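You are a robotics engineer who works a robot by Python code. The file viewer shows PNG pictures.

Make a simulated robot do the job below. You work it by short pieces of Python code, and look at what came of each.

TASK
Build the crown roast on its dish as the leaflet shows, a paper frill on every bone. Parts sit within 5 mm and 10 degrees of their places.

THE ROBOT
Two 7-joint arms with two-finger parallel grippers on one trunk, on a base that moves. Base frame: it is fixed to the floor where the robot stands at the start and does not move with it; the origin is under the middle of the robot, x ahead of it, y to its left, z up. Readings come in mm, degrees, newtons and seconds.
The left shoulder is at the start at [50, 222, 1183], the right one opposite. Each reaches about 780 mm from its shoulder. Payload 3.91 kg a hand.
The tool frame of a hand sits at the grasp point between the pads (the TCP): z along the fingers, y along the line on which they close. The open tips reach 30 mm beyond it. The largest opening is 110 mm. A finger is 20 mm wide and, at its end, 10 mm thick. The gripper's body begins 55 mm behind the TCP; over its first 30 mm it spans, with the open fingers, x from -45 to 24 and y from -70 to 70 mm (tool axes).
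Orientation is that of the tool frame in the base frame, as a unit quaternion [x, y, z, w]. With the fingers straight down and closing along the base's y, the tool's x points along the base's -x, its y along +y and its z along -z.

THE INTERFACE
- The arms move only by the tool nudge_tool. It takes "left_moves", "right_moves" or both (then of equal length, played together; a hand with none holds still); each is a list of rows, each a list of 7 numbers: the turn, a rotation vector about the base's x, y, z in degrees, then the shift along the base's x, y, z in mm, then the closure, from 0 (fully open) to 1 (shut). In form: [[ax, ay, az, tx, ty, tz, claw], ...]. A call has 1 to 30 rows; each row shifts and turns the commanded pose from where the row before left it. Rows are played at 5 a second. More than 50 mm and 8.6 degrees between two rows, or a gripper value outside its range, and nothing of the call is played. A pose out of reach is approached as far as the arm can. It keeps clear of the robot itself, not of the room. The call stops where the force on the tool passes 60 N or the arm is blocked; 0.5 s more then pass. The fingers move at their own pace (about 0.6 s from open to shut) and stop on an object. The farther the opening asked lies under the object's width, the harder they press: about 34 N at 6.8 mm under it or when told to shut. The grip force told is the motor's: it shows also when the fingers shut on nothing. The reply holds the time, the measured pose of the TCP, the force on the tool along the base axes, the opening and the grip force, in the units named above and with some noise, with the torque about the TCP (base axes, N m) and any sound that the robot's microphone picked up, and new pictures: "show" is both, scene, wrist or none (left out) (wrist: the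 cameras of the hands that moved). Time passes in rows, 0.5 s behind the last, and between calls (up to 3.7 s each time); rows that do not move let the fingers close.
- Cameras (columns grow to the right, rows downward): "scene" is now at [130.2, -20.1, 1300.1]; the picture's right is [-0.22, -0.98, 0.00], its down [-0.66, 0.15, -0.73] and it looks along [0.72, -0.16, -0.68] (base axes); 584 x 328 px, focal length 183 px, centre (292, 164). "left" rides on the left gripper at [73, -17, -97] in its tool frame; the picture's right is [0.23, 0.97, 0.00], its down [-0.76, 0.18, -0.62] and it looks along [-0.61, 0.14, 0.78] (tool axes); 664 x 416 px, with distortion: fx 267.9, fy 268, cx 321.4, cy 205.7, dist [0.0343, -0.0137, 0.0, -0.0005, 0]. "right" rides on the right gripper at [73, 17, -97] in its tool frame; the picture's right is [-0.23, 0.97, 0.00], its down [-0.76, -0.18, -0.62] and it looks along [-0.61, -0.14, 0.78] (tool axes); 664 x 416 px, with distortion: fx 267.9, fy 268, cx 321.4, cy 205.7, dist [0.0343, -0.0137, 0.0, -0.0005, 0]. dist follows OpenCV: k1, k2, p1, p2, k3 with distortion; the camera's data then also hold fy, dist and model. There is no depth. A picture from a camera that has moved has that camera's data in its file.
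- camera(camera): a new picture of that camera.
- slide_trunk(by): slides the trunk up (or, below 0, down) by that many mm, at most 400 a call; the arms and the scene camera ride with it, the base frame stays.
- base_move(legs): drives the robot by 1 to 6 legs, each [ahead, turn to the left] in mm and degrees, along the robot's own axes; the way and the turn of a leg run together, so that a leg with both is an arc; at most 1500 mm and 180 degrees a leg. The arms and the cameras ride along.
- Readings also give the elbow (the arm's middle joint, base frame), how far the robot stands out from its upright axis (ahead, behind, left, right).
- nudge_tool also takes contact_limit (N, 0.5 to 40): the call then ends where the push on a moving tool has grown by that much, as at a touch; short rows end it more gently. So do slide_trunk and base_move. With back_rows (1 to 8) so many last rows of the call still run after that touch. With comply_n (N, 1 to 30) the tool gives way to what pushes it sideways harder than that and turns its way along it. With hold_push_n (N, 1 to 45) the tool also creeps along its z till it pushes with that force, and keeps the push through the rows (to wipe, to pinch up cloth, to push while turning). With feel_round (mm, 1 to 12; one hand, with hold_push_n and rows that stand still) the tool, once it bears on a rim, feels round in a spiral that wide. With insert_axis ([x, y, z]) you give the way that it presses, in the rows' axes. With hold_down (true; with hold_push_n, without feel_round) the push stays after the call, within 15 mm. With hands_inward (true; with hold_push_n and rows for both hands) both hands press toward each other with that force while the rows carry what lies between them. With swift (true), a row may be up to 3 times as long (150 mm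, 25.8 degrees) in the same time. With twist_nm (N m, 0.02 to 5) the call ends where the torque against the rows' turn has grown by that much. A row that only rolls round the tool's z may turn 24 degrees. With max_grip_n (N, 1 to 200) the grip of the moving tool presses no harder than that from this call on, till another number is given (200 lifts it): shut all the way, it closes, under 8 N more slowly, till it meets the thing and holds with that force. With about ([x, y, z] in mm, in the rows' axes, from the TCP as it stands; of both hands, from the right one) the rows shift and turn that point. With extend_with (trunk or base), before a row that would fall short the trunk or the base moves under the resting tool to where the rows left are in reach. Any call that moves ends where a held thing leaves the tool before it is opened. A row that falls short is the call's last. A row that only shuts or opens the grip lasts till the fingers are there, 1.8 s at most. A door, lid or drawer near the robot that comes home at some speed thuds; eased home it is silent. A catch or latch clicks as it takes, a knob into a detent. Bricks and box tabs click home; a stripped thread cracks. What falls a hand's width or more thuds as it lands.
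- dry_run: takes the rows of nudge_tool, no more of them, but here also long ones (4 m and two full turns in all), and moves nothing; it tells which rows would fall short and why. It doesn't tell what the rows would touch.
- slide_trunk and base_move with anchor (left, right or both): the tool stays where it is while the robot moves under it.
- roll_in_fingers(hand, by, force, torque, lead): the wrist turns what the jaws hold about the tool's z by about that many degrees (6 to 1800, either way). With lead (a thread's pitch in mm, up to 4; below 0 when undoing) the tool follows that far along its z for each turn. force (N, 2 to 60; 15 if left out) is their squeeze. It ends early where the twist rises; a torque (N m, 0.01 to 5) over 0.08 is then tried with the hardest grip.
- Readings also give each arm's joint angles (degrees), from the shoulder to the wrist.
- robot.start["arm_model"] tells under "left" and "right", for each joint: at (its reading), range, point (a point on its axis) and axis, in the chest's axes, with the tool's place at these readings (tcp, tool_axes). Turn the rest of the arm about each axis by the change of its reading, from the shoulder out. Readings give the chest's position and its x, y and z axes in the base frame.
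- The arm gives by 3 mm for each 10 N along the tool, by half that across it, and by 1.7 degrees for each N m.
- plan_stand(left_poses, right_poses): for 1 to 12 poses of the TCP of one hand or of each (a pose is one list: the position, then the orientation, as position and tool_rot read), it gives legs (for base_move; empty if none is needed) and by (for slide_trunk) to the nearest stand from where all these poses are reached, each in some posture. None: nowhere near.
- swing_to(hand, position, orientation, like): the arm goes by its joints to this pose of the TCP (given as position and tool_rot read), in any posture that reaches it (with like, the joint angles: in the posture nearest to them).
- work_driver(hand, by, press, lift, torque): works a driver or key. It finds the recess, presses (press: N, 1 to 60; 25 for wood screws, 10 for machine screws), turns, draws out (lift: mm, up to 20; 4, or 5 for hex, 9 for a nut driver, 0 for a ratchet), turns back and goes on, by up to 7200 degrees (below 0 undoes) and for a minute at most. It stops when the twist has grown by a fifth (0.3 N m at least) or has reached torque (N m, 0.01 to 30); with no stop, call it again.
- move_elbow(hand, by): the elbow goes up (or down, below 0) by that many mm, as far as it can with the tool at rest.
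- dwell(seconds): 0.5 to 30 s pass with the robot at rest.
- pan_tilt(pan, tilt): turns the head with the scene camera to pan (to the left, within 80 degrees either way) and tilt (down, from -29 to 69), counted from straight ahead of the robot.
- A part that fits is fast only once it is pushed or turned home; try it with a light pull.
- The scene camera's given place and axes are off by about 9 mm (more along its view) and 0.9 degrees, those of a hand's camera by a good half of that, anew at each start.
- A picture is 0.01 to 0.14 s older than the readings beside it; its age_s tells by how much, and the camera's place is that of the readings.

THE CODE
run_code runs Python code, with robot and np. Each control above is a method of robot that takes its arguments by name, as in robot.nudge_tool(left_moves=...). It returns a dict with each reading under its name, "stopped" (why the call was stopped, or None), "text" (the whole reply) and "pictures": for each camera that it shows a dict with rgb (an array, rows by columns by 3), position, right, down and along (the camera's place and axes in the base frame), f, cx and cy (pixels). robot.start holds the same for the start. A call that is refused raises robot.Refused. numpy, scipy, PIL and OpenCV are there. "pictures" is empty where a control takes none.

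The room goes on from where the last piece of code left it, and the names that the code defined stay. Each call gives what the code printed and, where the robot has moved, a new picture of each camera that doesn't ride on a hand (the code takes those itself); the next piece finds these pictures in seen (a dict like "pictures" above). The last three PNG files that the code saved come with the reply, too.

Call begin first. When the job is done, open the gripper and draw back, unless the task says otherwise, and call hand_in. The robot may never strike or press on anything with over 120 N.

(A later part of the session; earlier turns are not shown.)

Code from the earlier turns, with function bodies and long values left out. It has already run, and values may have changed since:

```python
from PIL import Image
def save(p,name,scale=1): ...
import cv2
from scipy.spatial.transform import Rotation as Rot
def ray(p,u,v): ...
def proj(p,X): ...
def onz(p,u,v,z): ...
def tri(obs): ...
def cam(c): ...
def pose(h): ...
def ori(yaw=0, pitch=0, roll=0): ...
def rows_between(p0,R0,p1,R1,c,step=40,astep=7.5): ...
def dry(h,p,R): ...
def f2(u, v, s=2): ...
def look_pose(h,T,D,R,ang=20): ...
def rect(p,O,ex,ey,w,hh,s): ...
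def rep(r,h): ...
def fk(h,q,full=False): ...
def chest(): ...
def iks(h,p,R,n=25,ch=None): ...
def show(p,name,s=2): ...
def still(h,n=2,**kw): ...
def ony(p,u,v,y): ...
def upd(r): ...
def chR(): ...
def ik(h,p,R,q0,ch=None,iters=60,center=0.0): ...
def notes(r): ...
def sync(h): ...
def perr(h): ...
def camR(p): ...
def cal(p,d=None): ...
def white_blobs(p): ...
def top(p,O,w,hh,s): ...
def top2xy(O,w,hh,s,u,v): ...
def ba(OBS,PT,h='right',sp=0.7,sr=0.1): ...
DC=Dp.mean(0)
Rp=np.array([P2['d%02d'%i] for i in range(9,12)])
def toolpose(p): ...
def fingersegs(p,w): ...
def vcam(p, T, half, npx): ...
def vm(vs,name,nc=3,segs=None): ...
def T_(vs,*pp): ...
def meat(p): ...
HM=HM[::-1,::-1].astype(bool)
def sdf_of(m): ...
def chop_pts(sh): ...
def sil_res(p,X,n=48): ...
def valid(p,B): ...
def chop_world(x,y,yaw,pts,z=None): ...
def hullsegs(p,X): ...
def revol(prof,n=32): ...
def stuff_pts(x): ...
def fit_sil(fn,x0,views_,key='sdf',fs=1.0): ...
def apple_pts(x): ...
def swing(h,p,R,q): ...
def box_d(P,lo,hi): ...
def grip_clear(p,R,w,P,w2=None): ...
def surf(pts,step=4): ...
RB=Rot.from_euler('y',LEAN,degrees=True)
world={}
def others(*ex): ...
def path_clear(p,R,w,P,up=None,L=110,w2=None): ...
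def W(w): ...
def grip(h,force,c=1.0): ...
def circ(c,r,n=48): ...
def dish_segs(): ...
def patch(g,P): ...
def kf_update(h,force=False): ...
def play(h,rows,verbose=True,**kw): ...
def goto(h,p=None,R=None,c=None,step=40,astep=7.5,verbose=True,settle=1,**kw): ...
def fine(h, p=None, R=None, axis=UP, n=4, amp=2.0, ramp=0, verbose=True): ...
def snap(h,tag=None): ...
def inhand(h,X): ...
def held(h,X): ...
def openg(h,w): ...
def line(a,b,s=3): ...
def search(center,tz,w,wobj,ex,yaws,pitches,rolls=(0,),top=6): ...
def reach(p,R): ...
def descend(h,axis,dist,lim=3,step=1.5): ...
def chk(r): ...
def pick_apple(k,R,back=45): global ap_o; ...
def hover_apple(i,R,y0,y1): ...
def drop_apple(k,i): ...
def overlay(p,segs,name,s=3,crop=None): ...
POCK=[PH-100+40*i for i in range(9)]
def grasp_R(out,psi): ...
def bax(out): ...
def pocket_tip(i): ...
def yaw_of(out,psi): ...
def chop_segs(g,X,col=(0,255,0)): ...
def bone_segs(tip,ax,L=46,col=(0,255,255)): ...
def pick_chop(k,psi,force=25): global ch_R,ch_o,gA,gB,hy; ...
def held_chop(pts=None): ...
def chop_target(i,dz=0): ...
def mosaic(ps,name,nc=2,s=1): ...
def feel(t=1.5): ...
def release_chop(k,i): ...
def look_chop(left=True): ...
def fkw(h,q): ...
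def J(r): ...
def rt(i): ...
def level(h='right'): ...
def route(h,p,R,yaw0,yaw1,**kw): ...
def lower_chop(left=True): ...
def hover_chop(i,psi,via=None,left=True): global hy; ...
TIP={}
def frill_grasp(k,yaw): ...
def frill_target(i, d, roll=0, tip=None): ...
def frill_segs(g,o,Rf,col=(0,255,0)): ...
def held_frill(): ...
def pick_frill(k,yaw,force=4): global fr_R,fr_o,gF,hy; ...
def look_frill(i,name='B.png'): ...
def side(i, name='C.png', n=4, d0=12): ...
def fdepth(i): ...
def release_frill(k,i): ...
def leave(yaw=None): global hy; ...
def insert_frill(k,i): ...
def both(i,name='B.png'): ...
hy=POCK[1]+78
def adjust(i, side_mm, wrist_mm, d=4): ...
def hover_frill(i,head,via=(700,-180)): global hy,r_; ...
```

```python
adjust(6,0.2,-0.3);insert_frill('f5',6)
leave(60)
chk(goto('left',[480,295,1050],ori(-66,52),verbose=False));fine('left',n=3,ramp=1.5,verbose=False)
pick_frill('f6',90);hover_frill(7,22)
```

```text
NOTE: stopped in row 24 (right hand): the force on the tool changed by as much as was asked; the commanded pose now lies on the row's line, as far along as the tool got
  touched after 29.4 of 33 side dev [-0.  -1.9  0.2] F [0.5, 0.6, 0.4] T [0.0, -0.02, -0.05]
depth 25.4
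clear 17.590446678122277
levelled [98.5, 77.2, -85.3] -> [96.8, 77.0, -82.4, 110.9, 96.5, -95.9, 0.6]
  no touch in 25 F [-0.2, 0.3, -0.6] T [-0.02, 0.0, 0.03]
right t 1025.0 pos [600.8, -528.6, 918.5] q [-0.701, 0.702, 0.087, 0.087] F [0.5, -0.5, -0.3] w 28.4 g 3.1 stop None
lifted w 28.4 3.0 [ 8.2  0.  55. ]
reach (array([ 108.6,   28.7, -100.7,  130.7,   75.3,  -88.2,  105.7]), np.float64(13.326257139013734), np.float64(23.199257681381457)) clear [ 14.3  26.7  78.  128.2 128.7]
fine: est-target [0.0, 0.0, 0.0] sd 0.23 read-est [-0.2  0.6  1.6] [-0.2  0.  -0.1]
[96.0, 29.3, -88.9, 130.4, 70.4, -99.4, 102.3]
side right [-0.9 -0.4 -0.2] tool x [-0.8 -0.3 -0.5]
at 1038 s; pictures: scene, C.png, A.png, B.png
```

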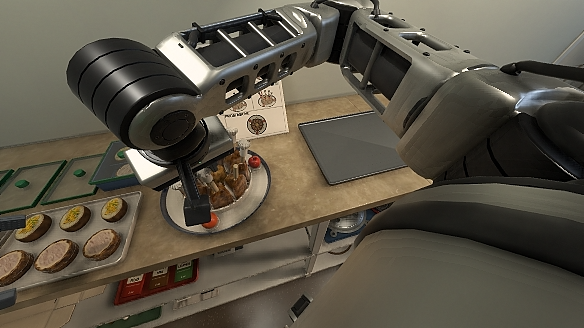

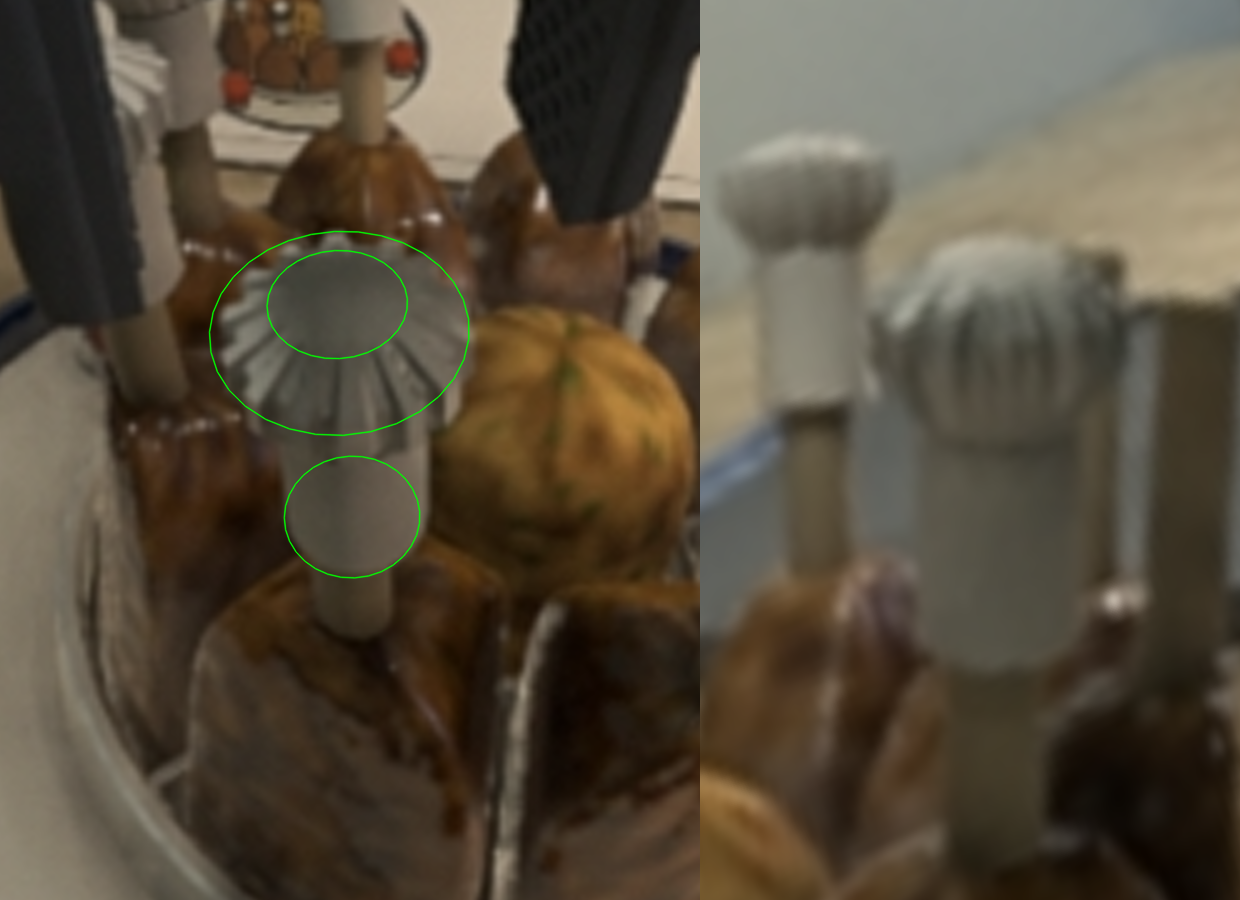

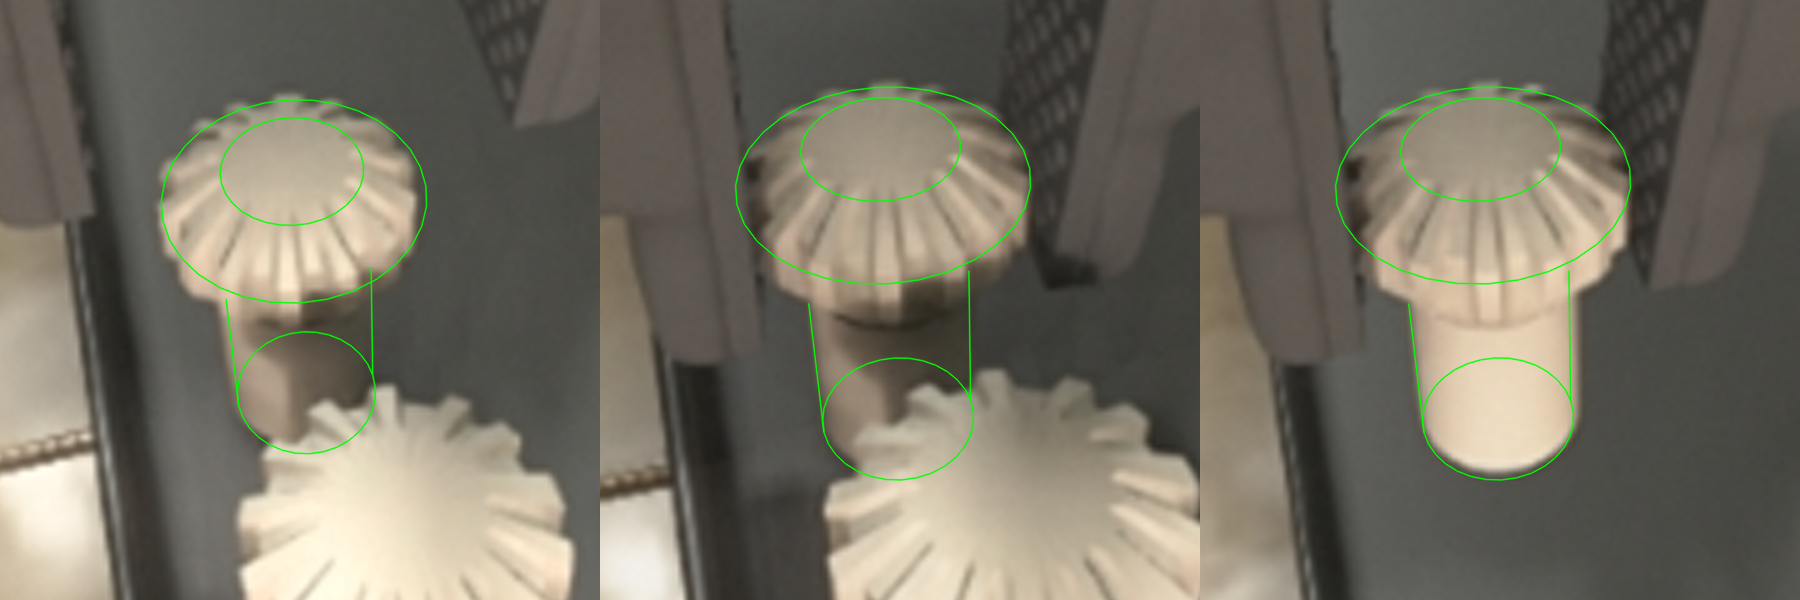

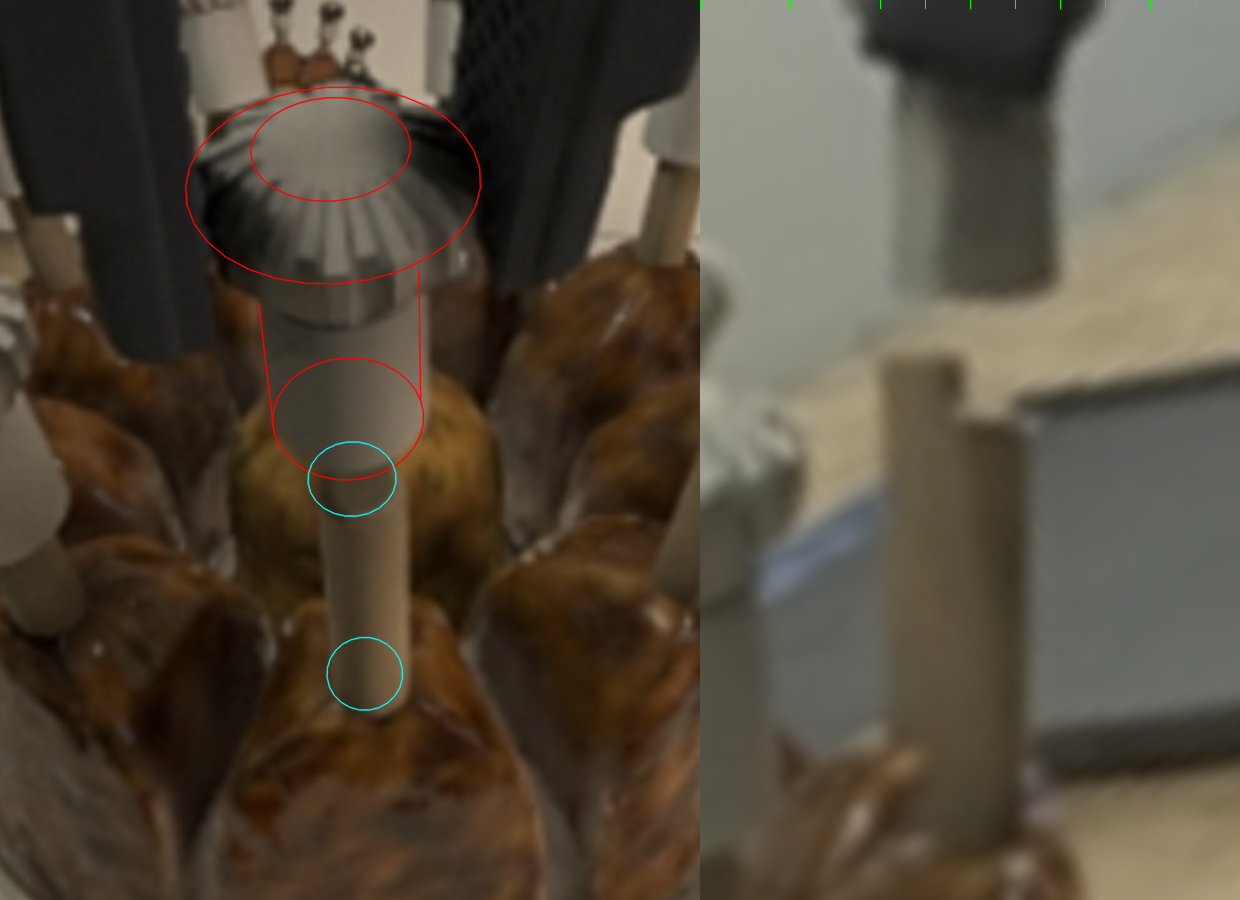

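```python
adjust(7,0.3,1.3);insert_frill('f6',7)
leave(60)
chk(goto('left',[530,270,1140],ori(-70,38),verbose=False));fine('left',n=3,ramp=1.5,verbose=False)
pick_frill('f7',90);hover_frill(8,15)
```

```text
NOTE: stopped in row 24 (right hand): the force on the tool changed by as much as was asked; the commanded pose now lies on the row's line, as far along as the tool got
  touched after 29.1 of 33 side dev [-0.5  1.9 -0.1] F [0.5, -0.7, 0.0] T [0.0, 0.0, 0.0]
depth 25.1
clear 17.571355590939827
  no touch in 25 F [0.8, -0.1, 0.4] T [0.03, 0.01, -0.03]
right t 1064.6 pos [601.5, -570.6, 918.8] q [0.702, -0.702, -0.085, -0.087] F [0.6, 0.1, 0.3] w 28.1 g 7.0 stop None
lifted w 28.1 6.0 [ 8.2  0.  55.1]
reach (array([ 96.9,  52.6, -88.7, 137.8,  71.6, -86.5,  97.5]), np.float64(6.153927489386035), np.float64(12.03476587537453)) clear [ 14.5  19.   67.6 118.1 104. ]
fine: est-target [0.11, -0.05, 0.14] sd 0.23 read-est [1.5 0.8 0.7] [-0.   0.1  0.2]
[86.3, 52.0, -78.0, 137.6, 69.1, -92.3, 95.0]
side right [-0.9 -0.2 -0.2] tool x [-0.9 -0.2 -0.4]
at 1077 s; pictures: scene, C.png, A.png, B.png
```

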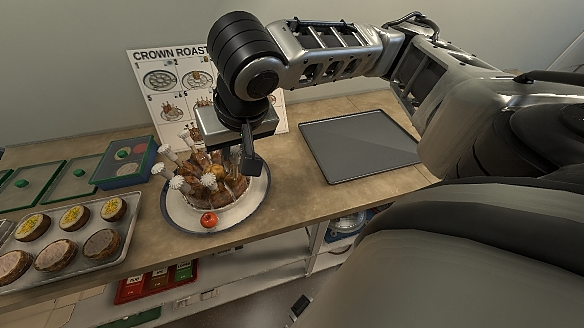

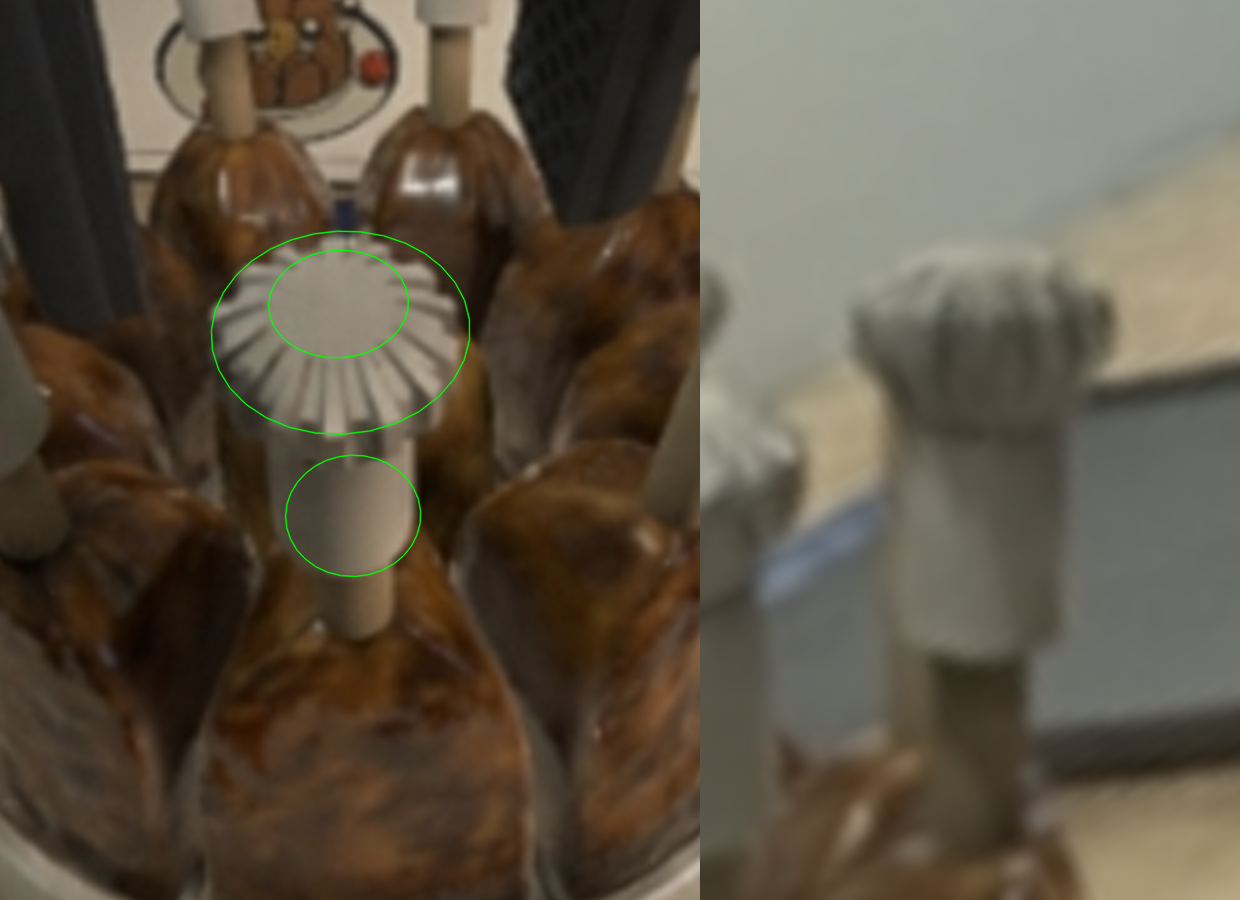

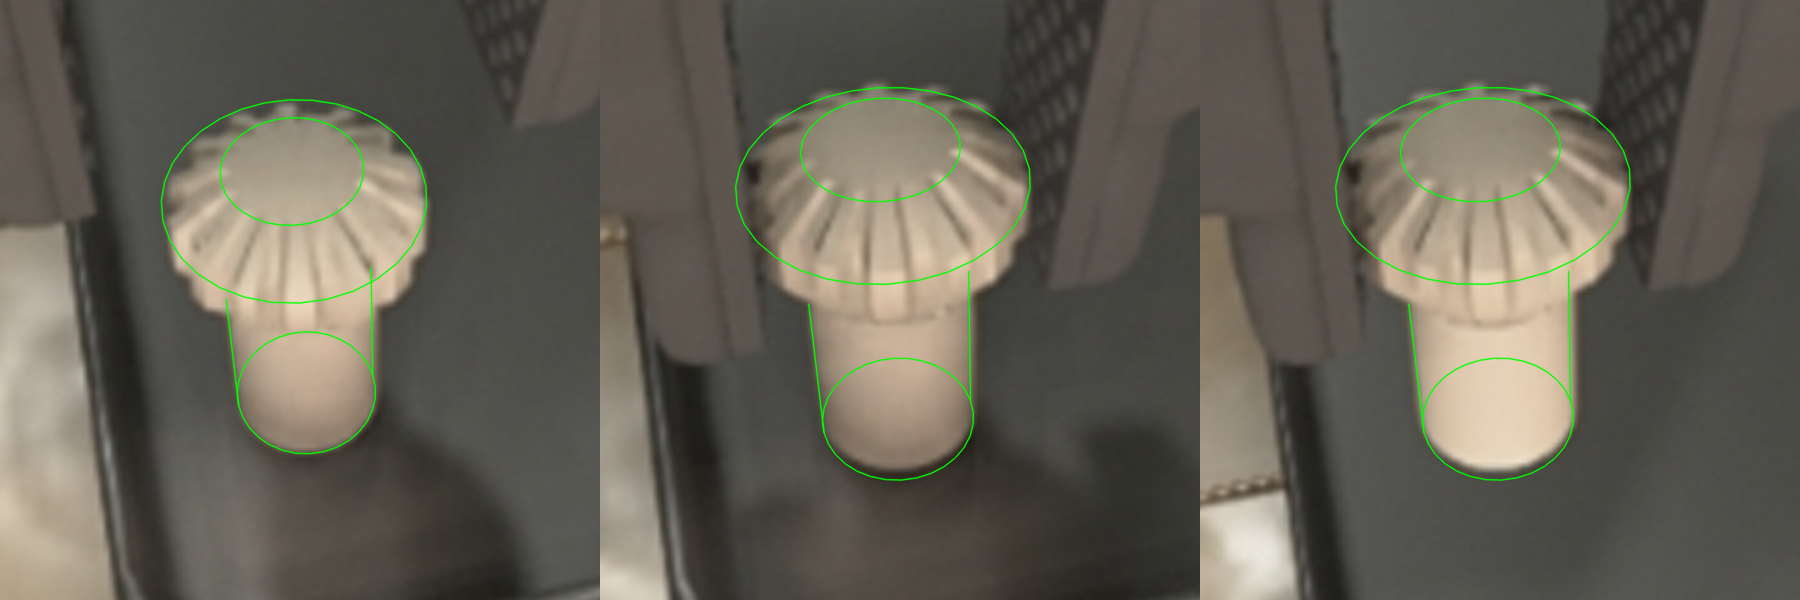

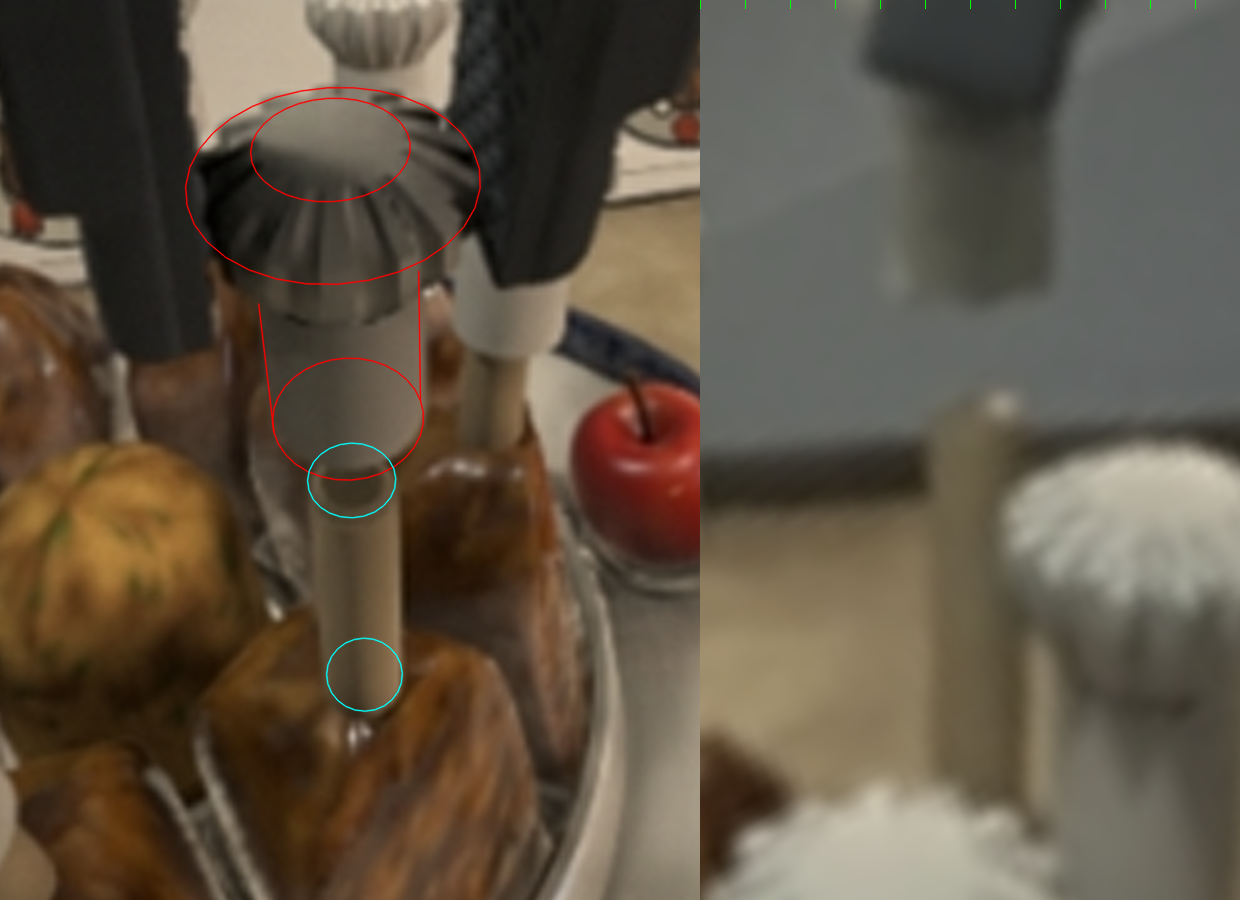

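```python
adjust(8,0.7,0.4);insert_frill('f7',8)
chk(goto('left',[500,330,1140],ori(-65,38),verbose=False))
fv=[]
chk(goto('right',[620,0,1120],ori(15,5),c=0,verbose=False))
for yaw,pitch,D,T in [(20,5,255,[667,62,985]),(-45,0,250,[667,62,985]),(45,-12,250,[680,75,985]),(110,0,250,[667,62,985]),(170,0,250,[667,62,985]),(220,3,250,[660,55,985])]:
    R=ori(yaw,pitch);p=look_pose('right',T,D,R,26)
    try: chk(route('right',p,R,hy,yaw,verbose=False))
    except RuntimeError as e: print(yaw,e);continue
    hy=yaw;fine('right',n=3,ramp=1.5,verbose=False);fv.append(snap('right','final'));print(p,grip_clear(p,R,110,others()).min())
def final_segs(g):
    s=[circ(DC,87.7)]
    for i in range(9): s+=frill_segs(g,TIP[i]-24.5*bax(POCK[i]),Rot.from_euler('z',POCK[i],degrees=True)*RB)[1:3]
    s+=[(hullsegs(cal(g),apple_pts(np.r_[a[:2],887,18.5,17.5])),(0,255,255)) for a in Rp]+[(hullsegs(cal(g),world['st']),(0,255,255))]
    return s
ims=[overlay(g,final_segs(g),None,3,(190,140,500,416)) for g in fv]
mosaic(ims[:4],'A.png');mosaic(ims[4:],'B.png')
```

```text
NOTE: stopped in row 24 (right hand): the force on the tool changed by as much as was asked; the commanded pose now lies on the row's line, as far along as the tool got
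  touched after 28.8 of 33 side dev [1.1 1.  0.4] F [0.4, -0.7, 0.5] T [0.03, 0.0, 0.0]
depth 24.8
[ 617.6   52.9 1112.2] 74.69639804487971
[ 647.1   93.1 1111.6] 74.91236138891719
[ 668.1   74.2 1116.3] 81.47450947392575
[ 671.9   25.4 1111.6] 74.78411889774718
[ 701.1   48.  1111.6] 76.66224283062647
[ 697.7   76.4 1109.5] 73.72131544685217
at 1117 s; pictures: scene, C.png, A.png, B.png
```

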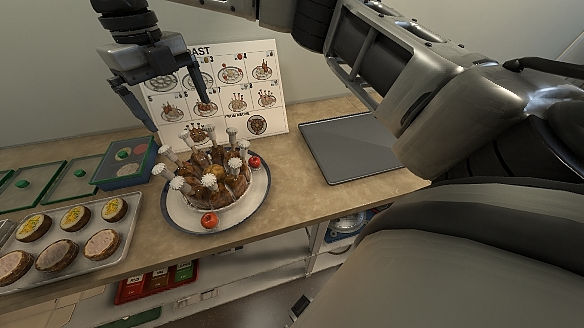

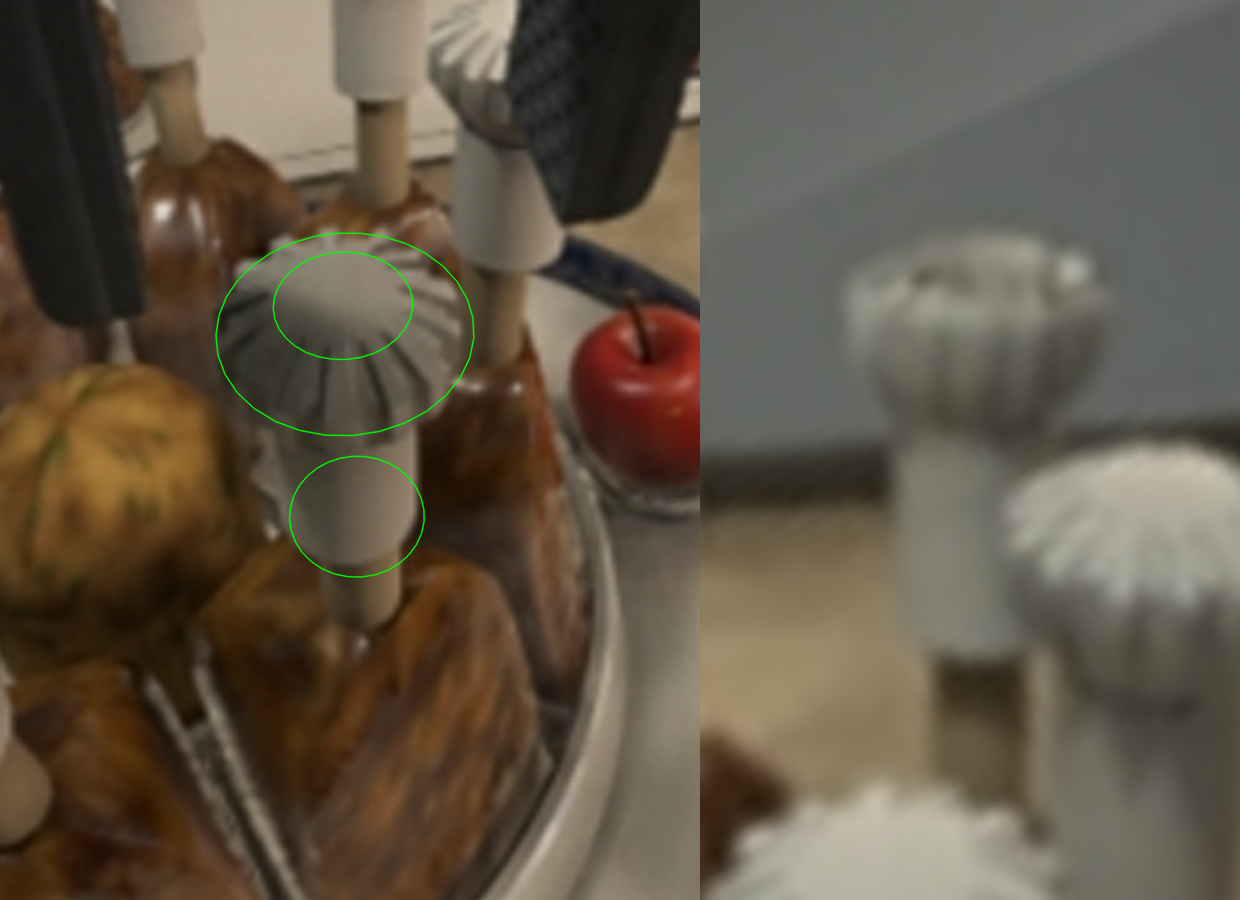

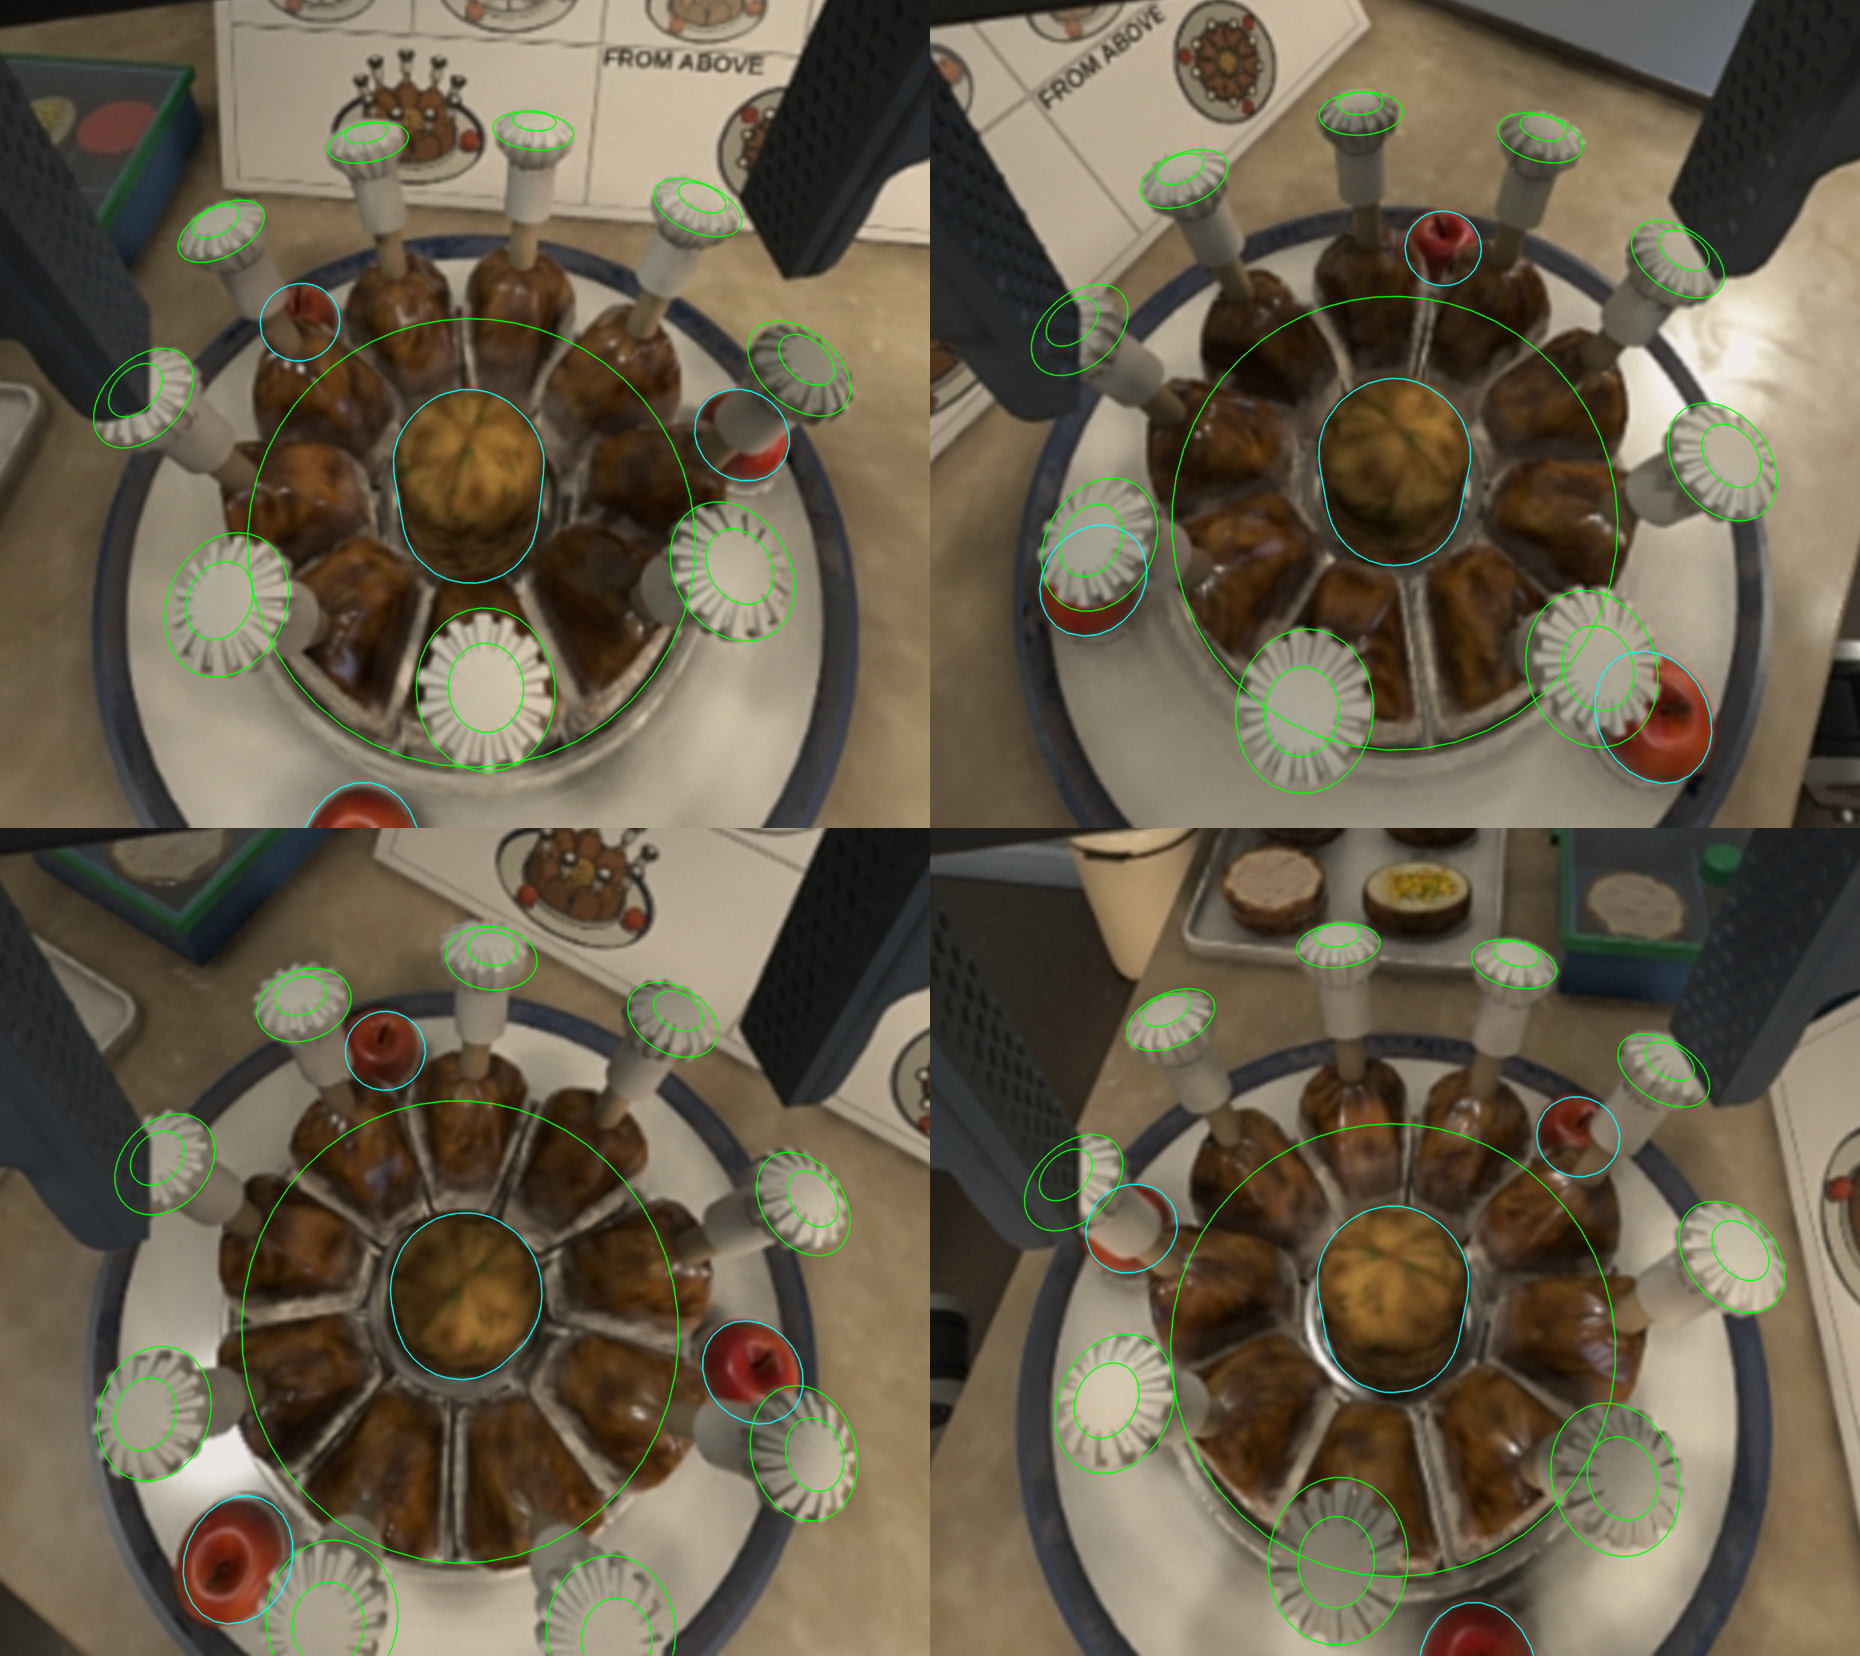

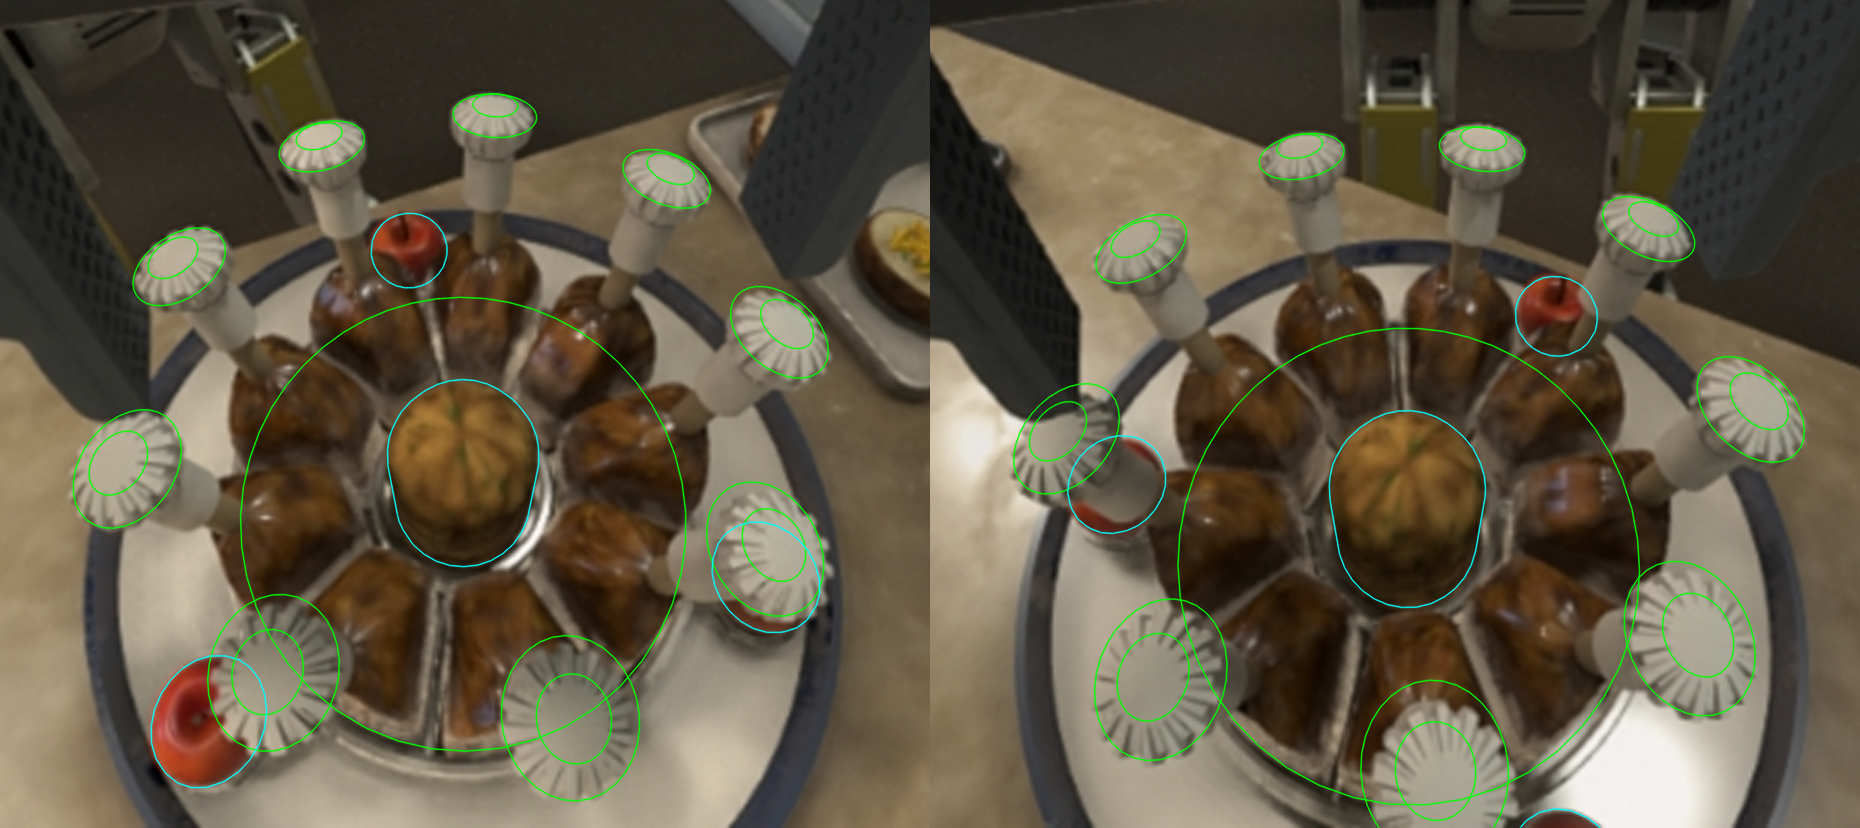

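```python
tiles=[]
for i in range(9):
    u,t=rt(i);ax=bax(POCK[i]);best=None
    for g in fv:
        q=cal(g);a=TIP[i]-q['position'];a/=np.linalg.norm(a);uv=proj(q,[TIP[i]+ax*10,TIP[i]-ax*30]).astype(int)
        if (uv<3).any() or (uv[:,0]>660).any() or (uv[:,1]>412).any() or HM[uv[:,1],uv[:,0]].any(): continue
        sc=abs(a@t)
        if best is None or sc>best[0]: best=(sc,q,a)
    sc,q,a=best;r2=np.cross(a,ax);r2/=np.linalg.norm(r2);r2*=np.sign(r2@u)
    im=rect(q,TIP[i]-ax*10,r2,ax,50,90,7).copy()
    for x in(-9,9): cv2.line(im,(int((25+x)*7),0),(int((25+x)*7),629),(0,255,0),1)
    cv2.putText(im,'%d %.2f'%(i,sc),(5,25),0,0.8,(0,255,0),2);tiles.append(im)
mosaic(tiles,'A.png',5)
chk(route('right',[690,-120,1140],ori(90,5),hy,90,verbose=False));hy=90
chk(route('right',[640,-260,1140],ori(0,12),hy,0,verbose=False));hy=0
r=goto('left',[450,380,1160],ori(-55,35));r=upd(robot.dwell(seconds=5));notes(r)
gl=snap('left');Image.fromarray(vcam(gl,[667,62,930],180,1000)['rgb']).save('B.png')
S=cam('scene');Image.fromarray(S['rgb'][30:260,100:450]).resize((1400,920),Image.LANCZOS).save('C.png');print(r['left_gripper_width'],r['right_gripper_width'])
```

```text
left t 1125.1 pos [451.7, 380.5, 1158.6] q [0.442, 0.846, -0.137, 0.265] F [1.3, 0.1, -1.3] w 110.3 g 0.1 stop None
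110.3 109.8
at 1130 s; pictures: scene, A.png, B.png, C.png
```

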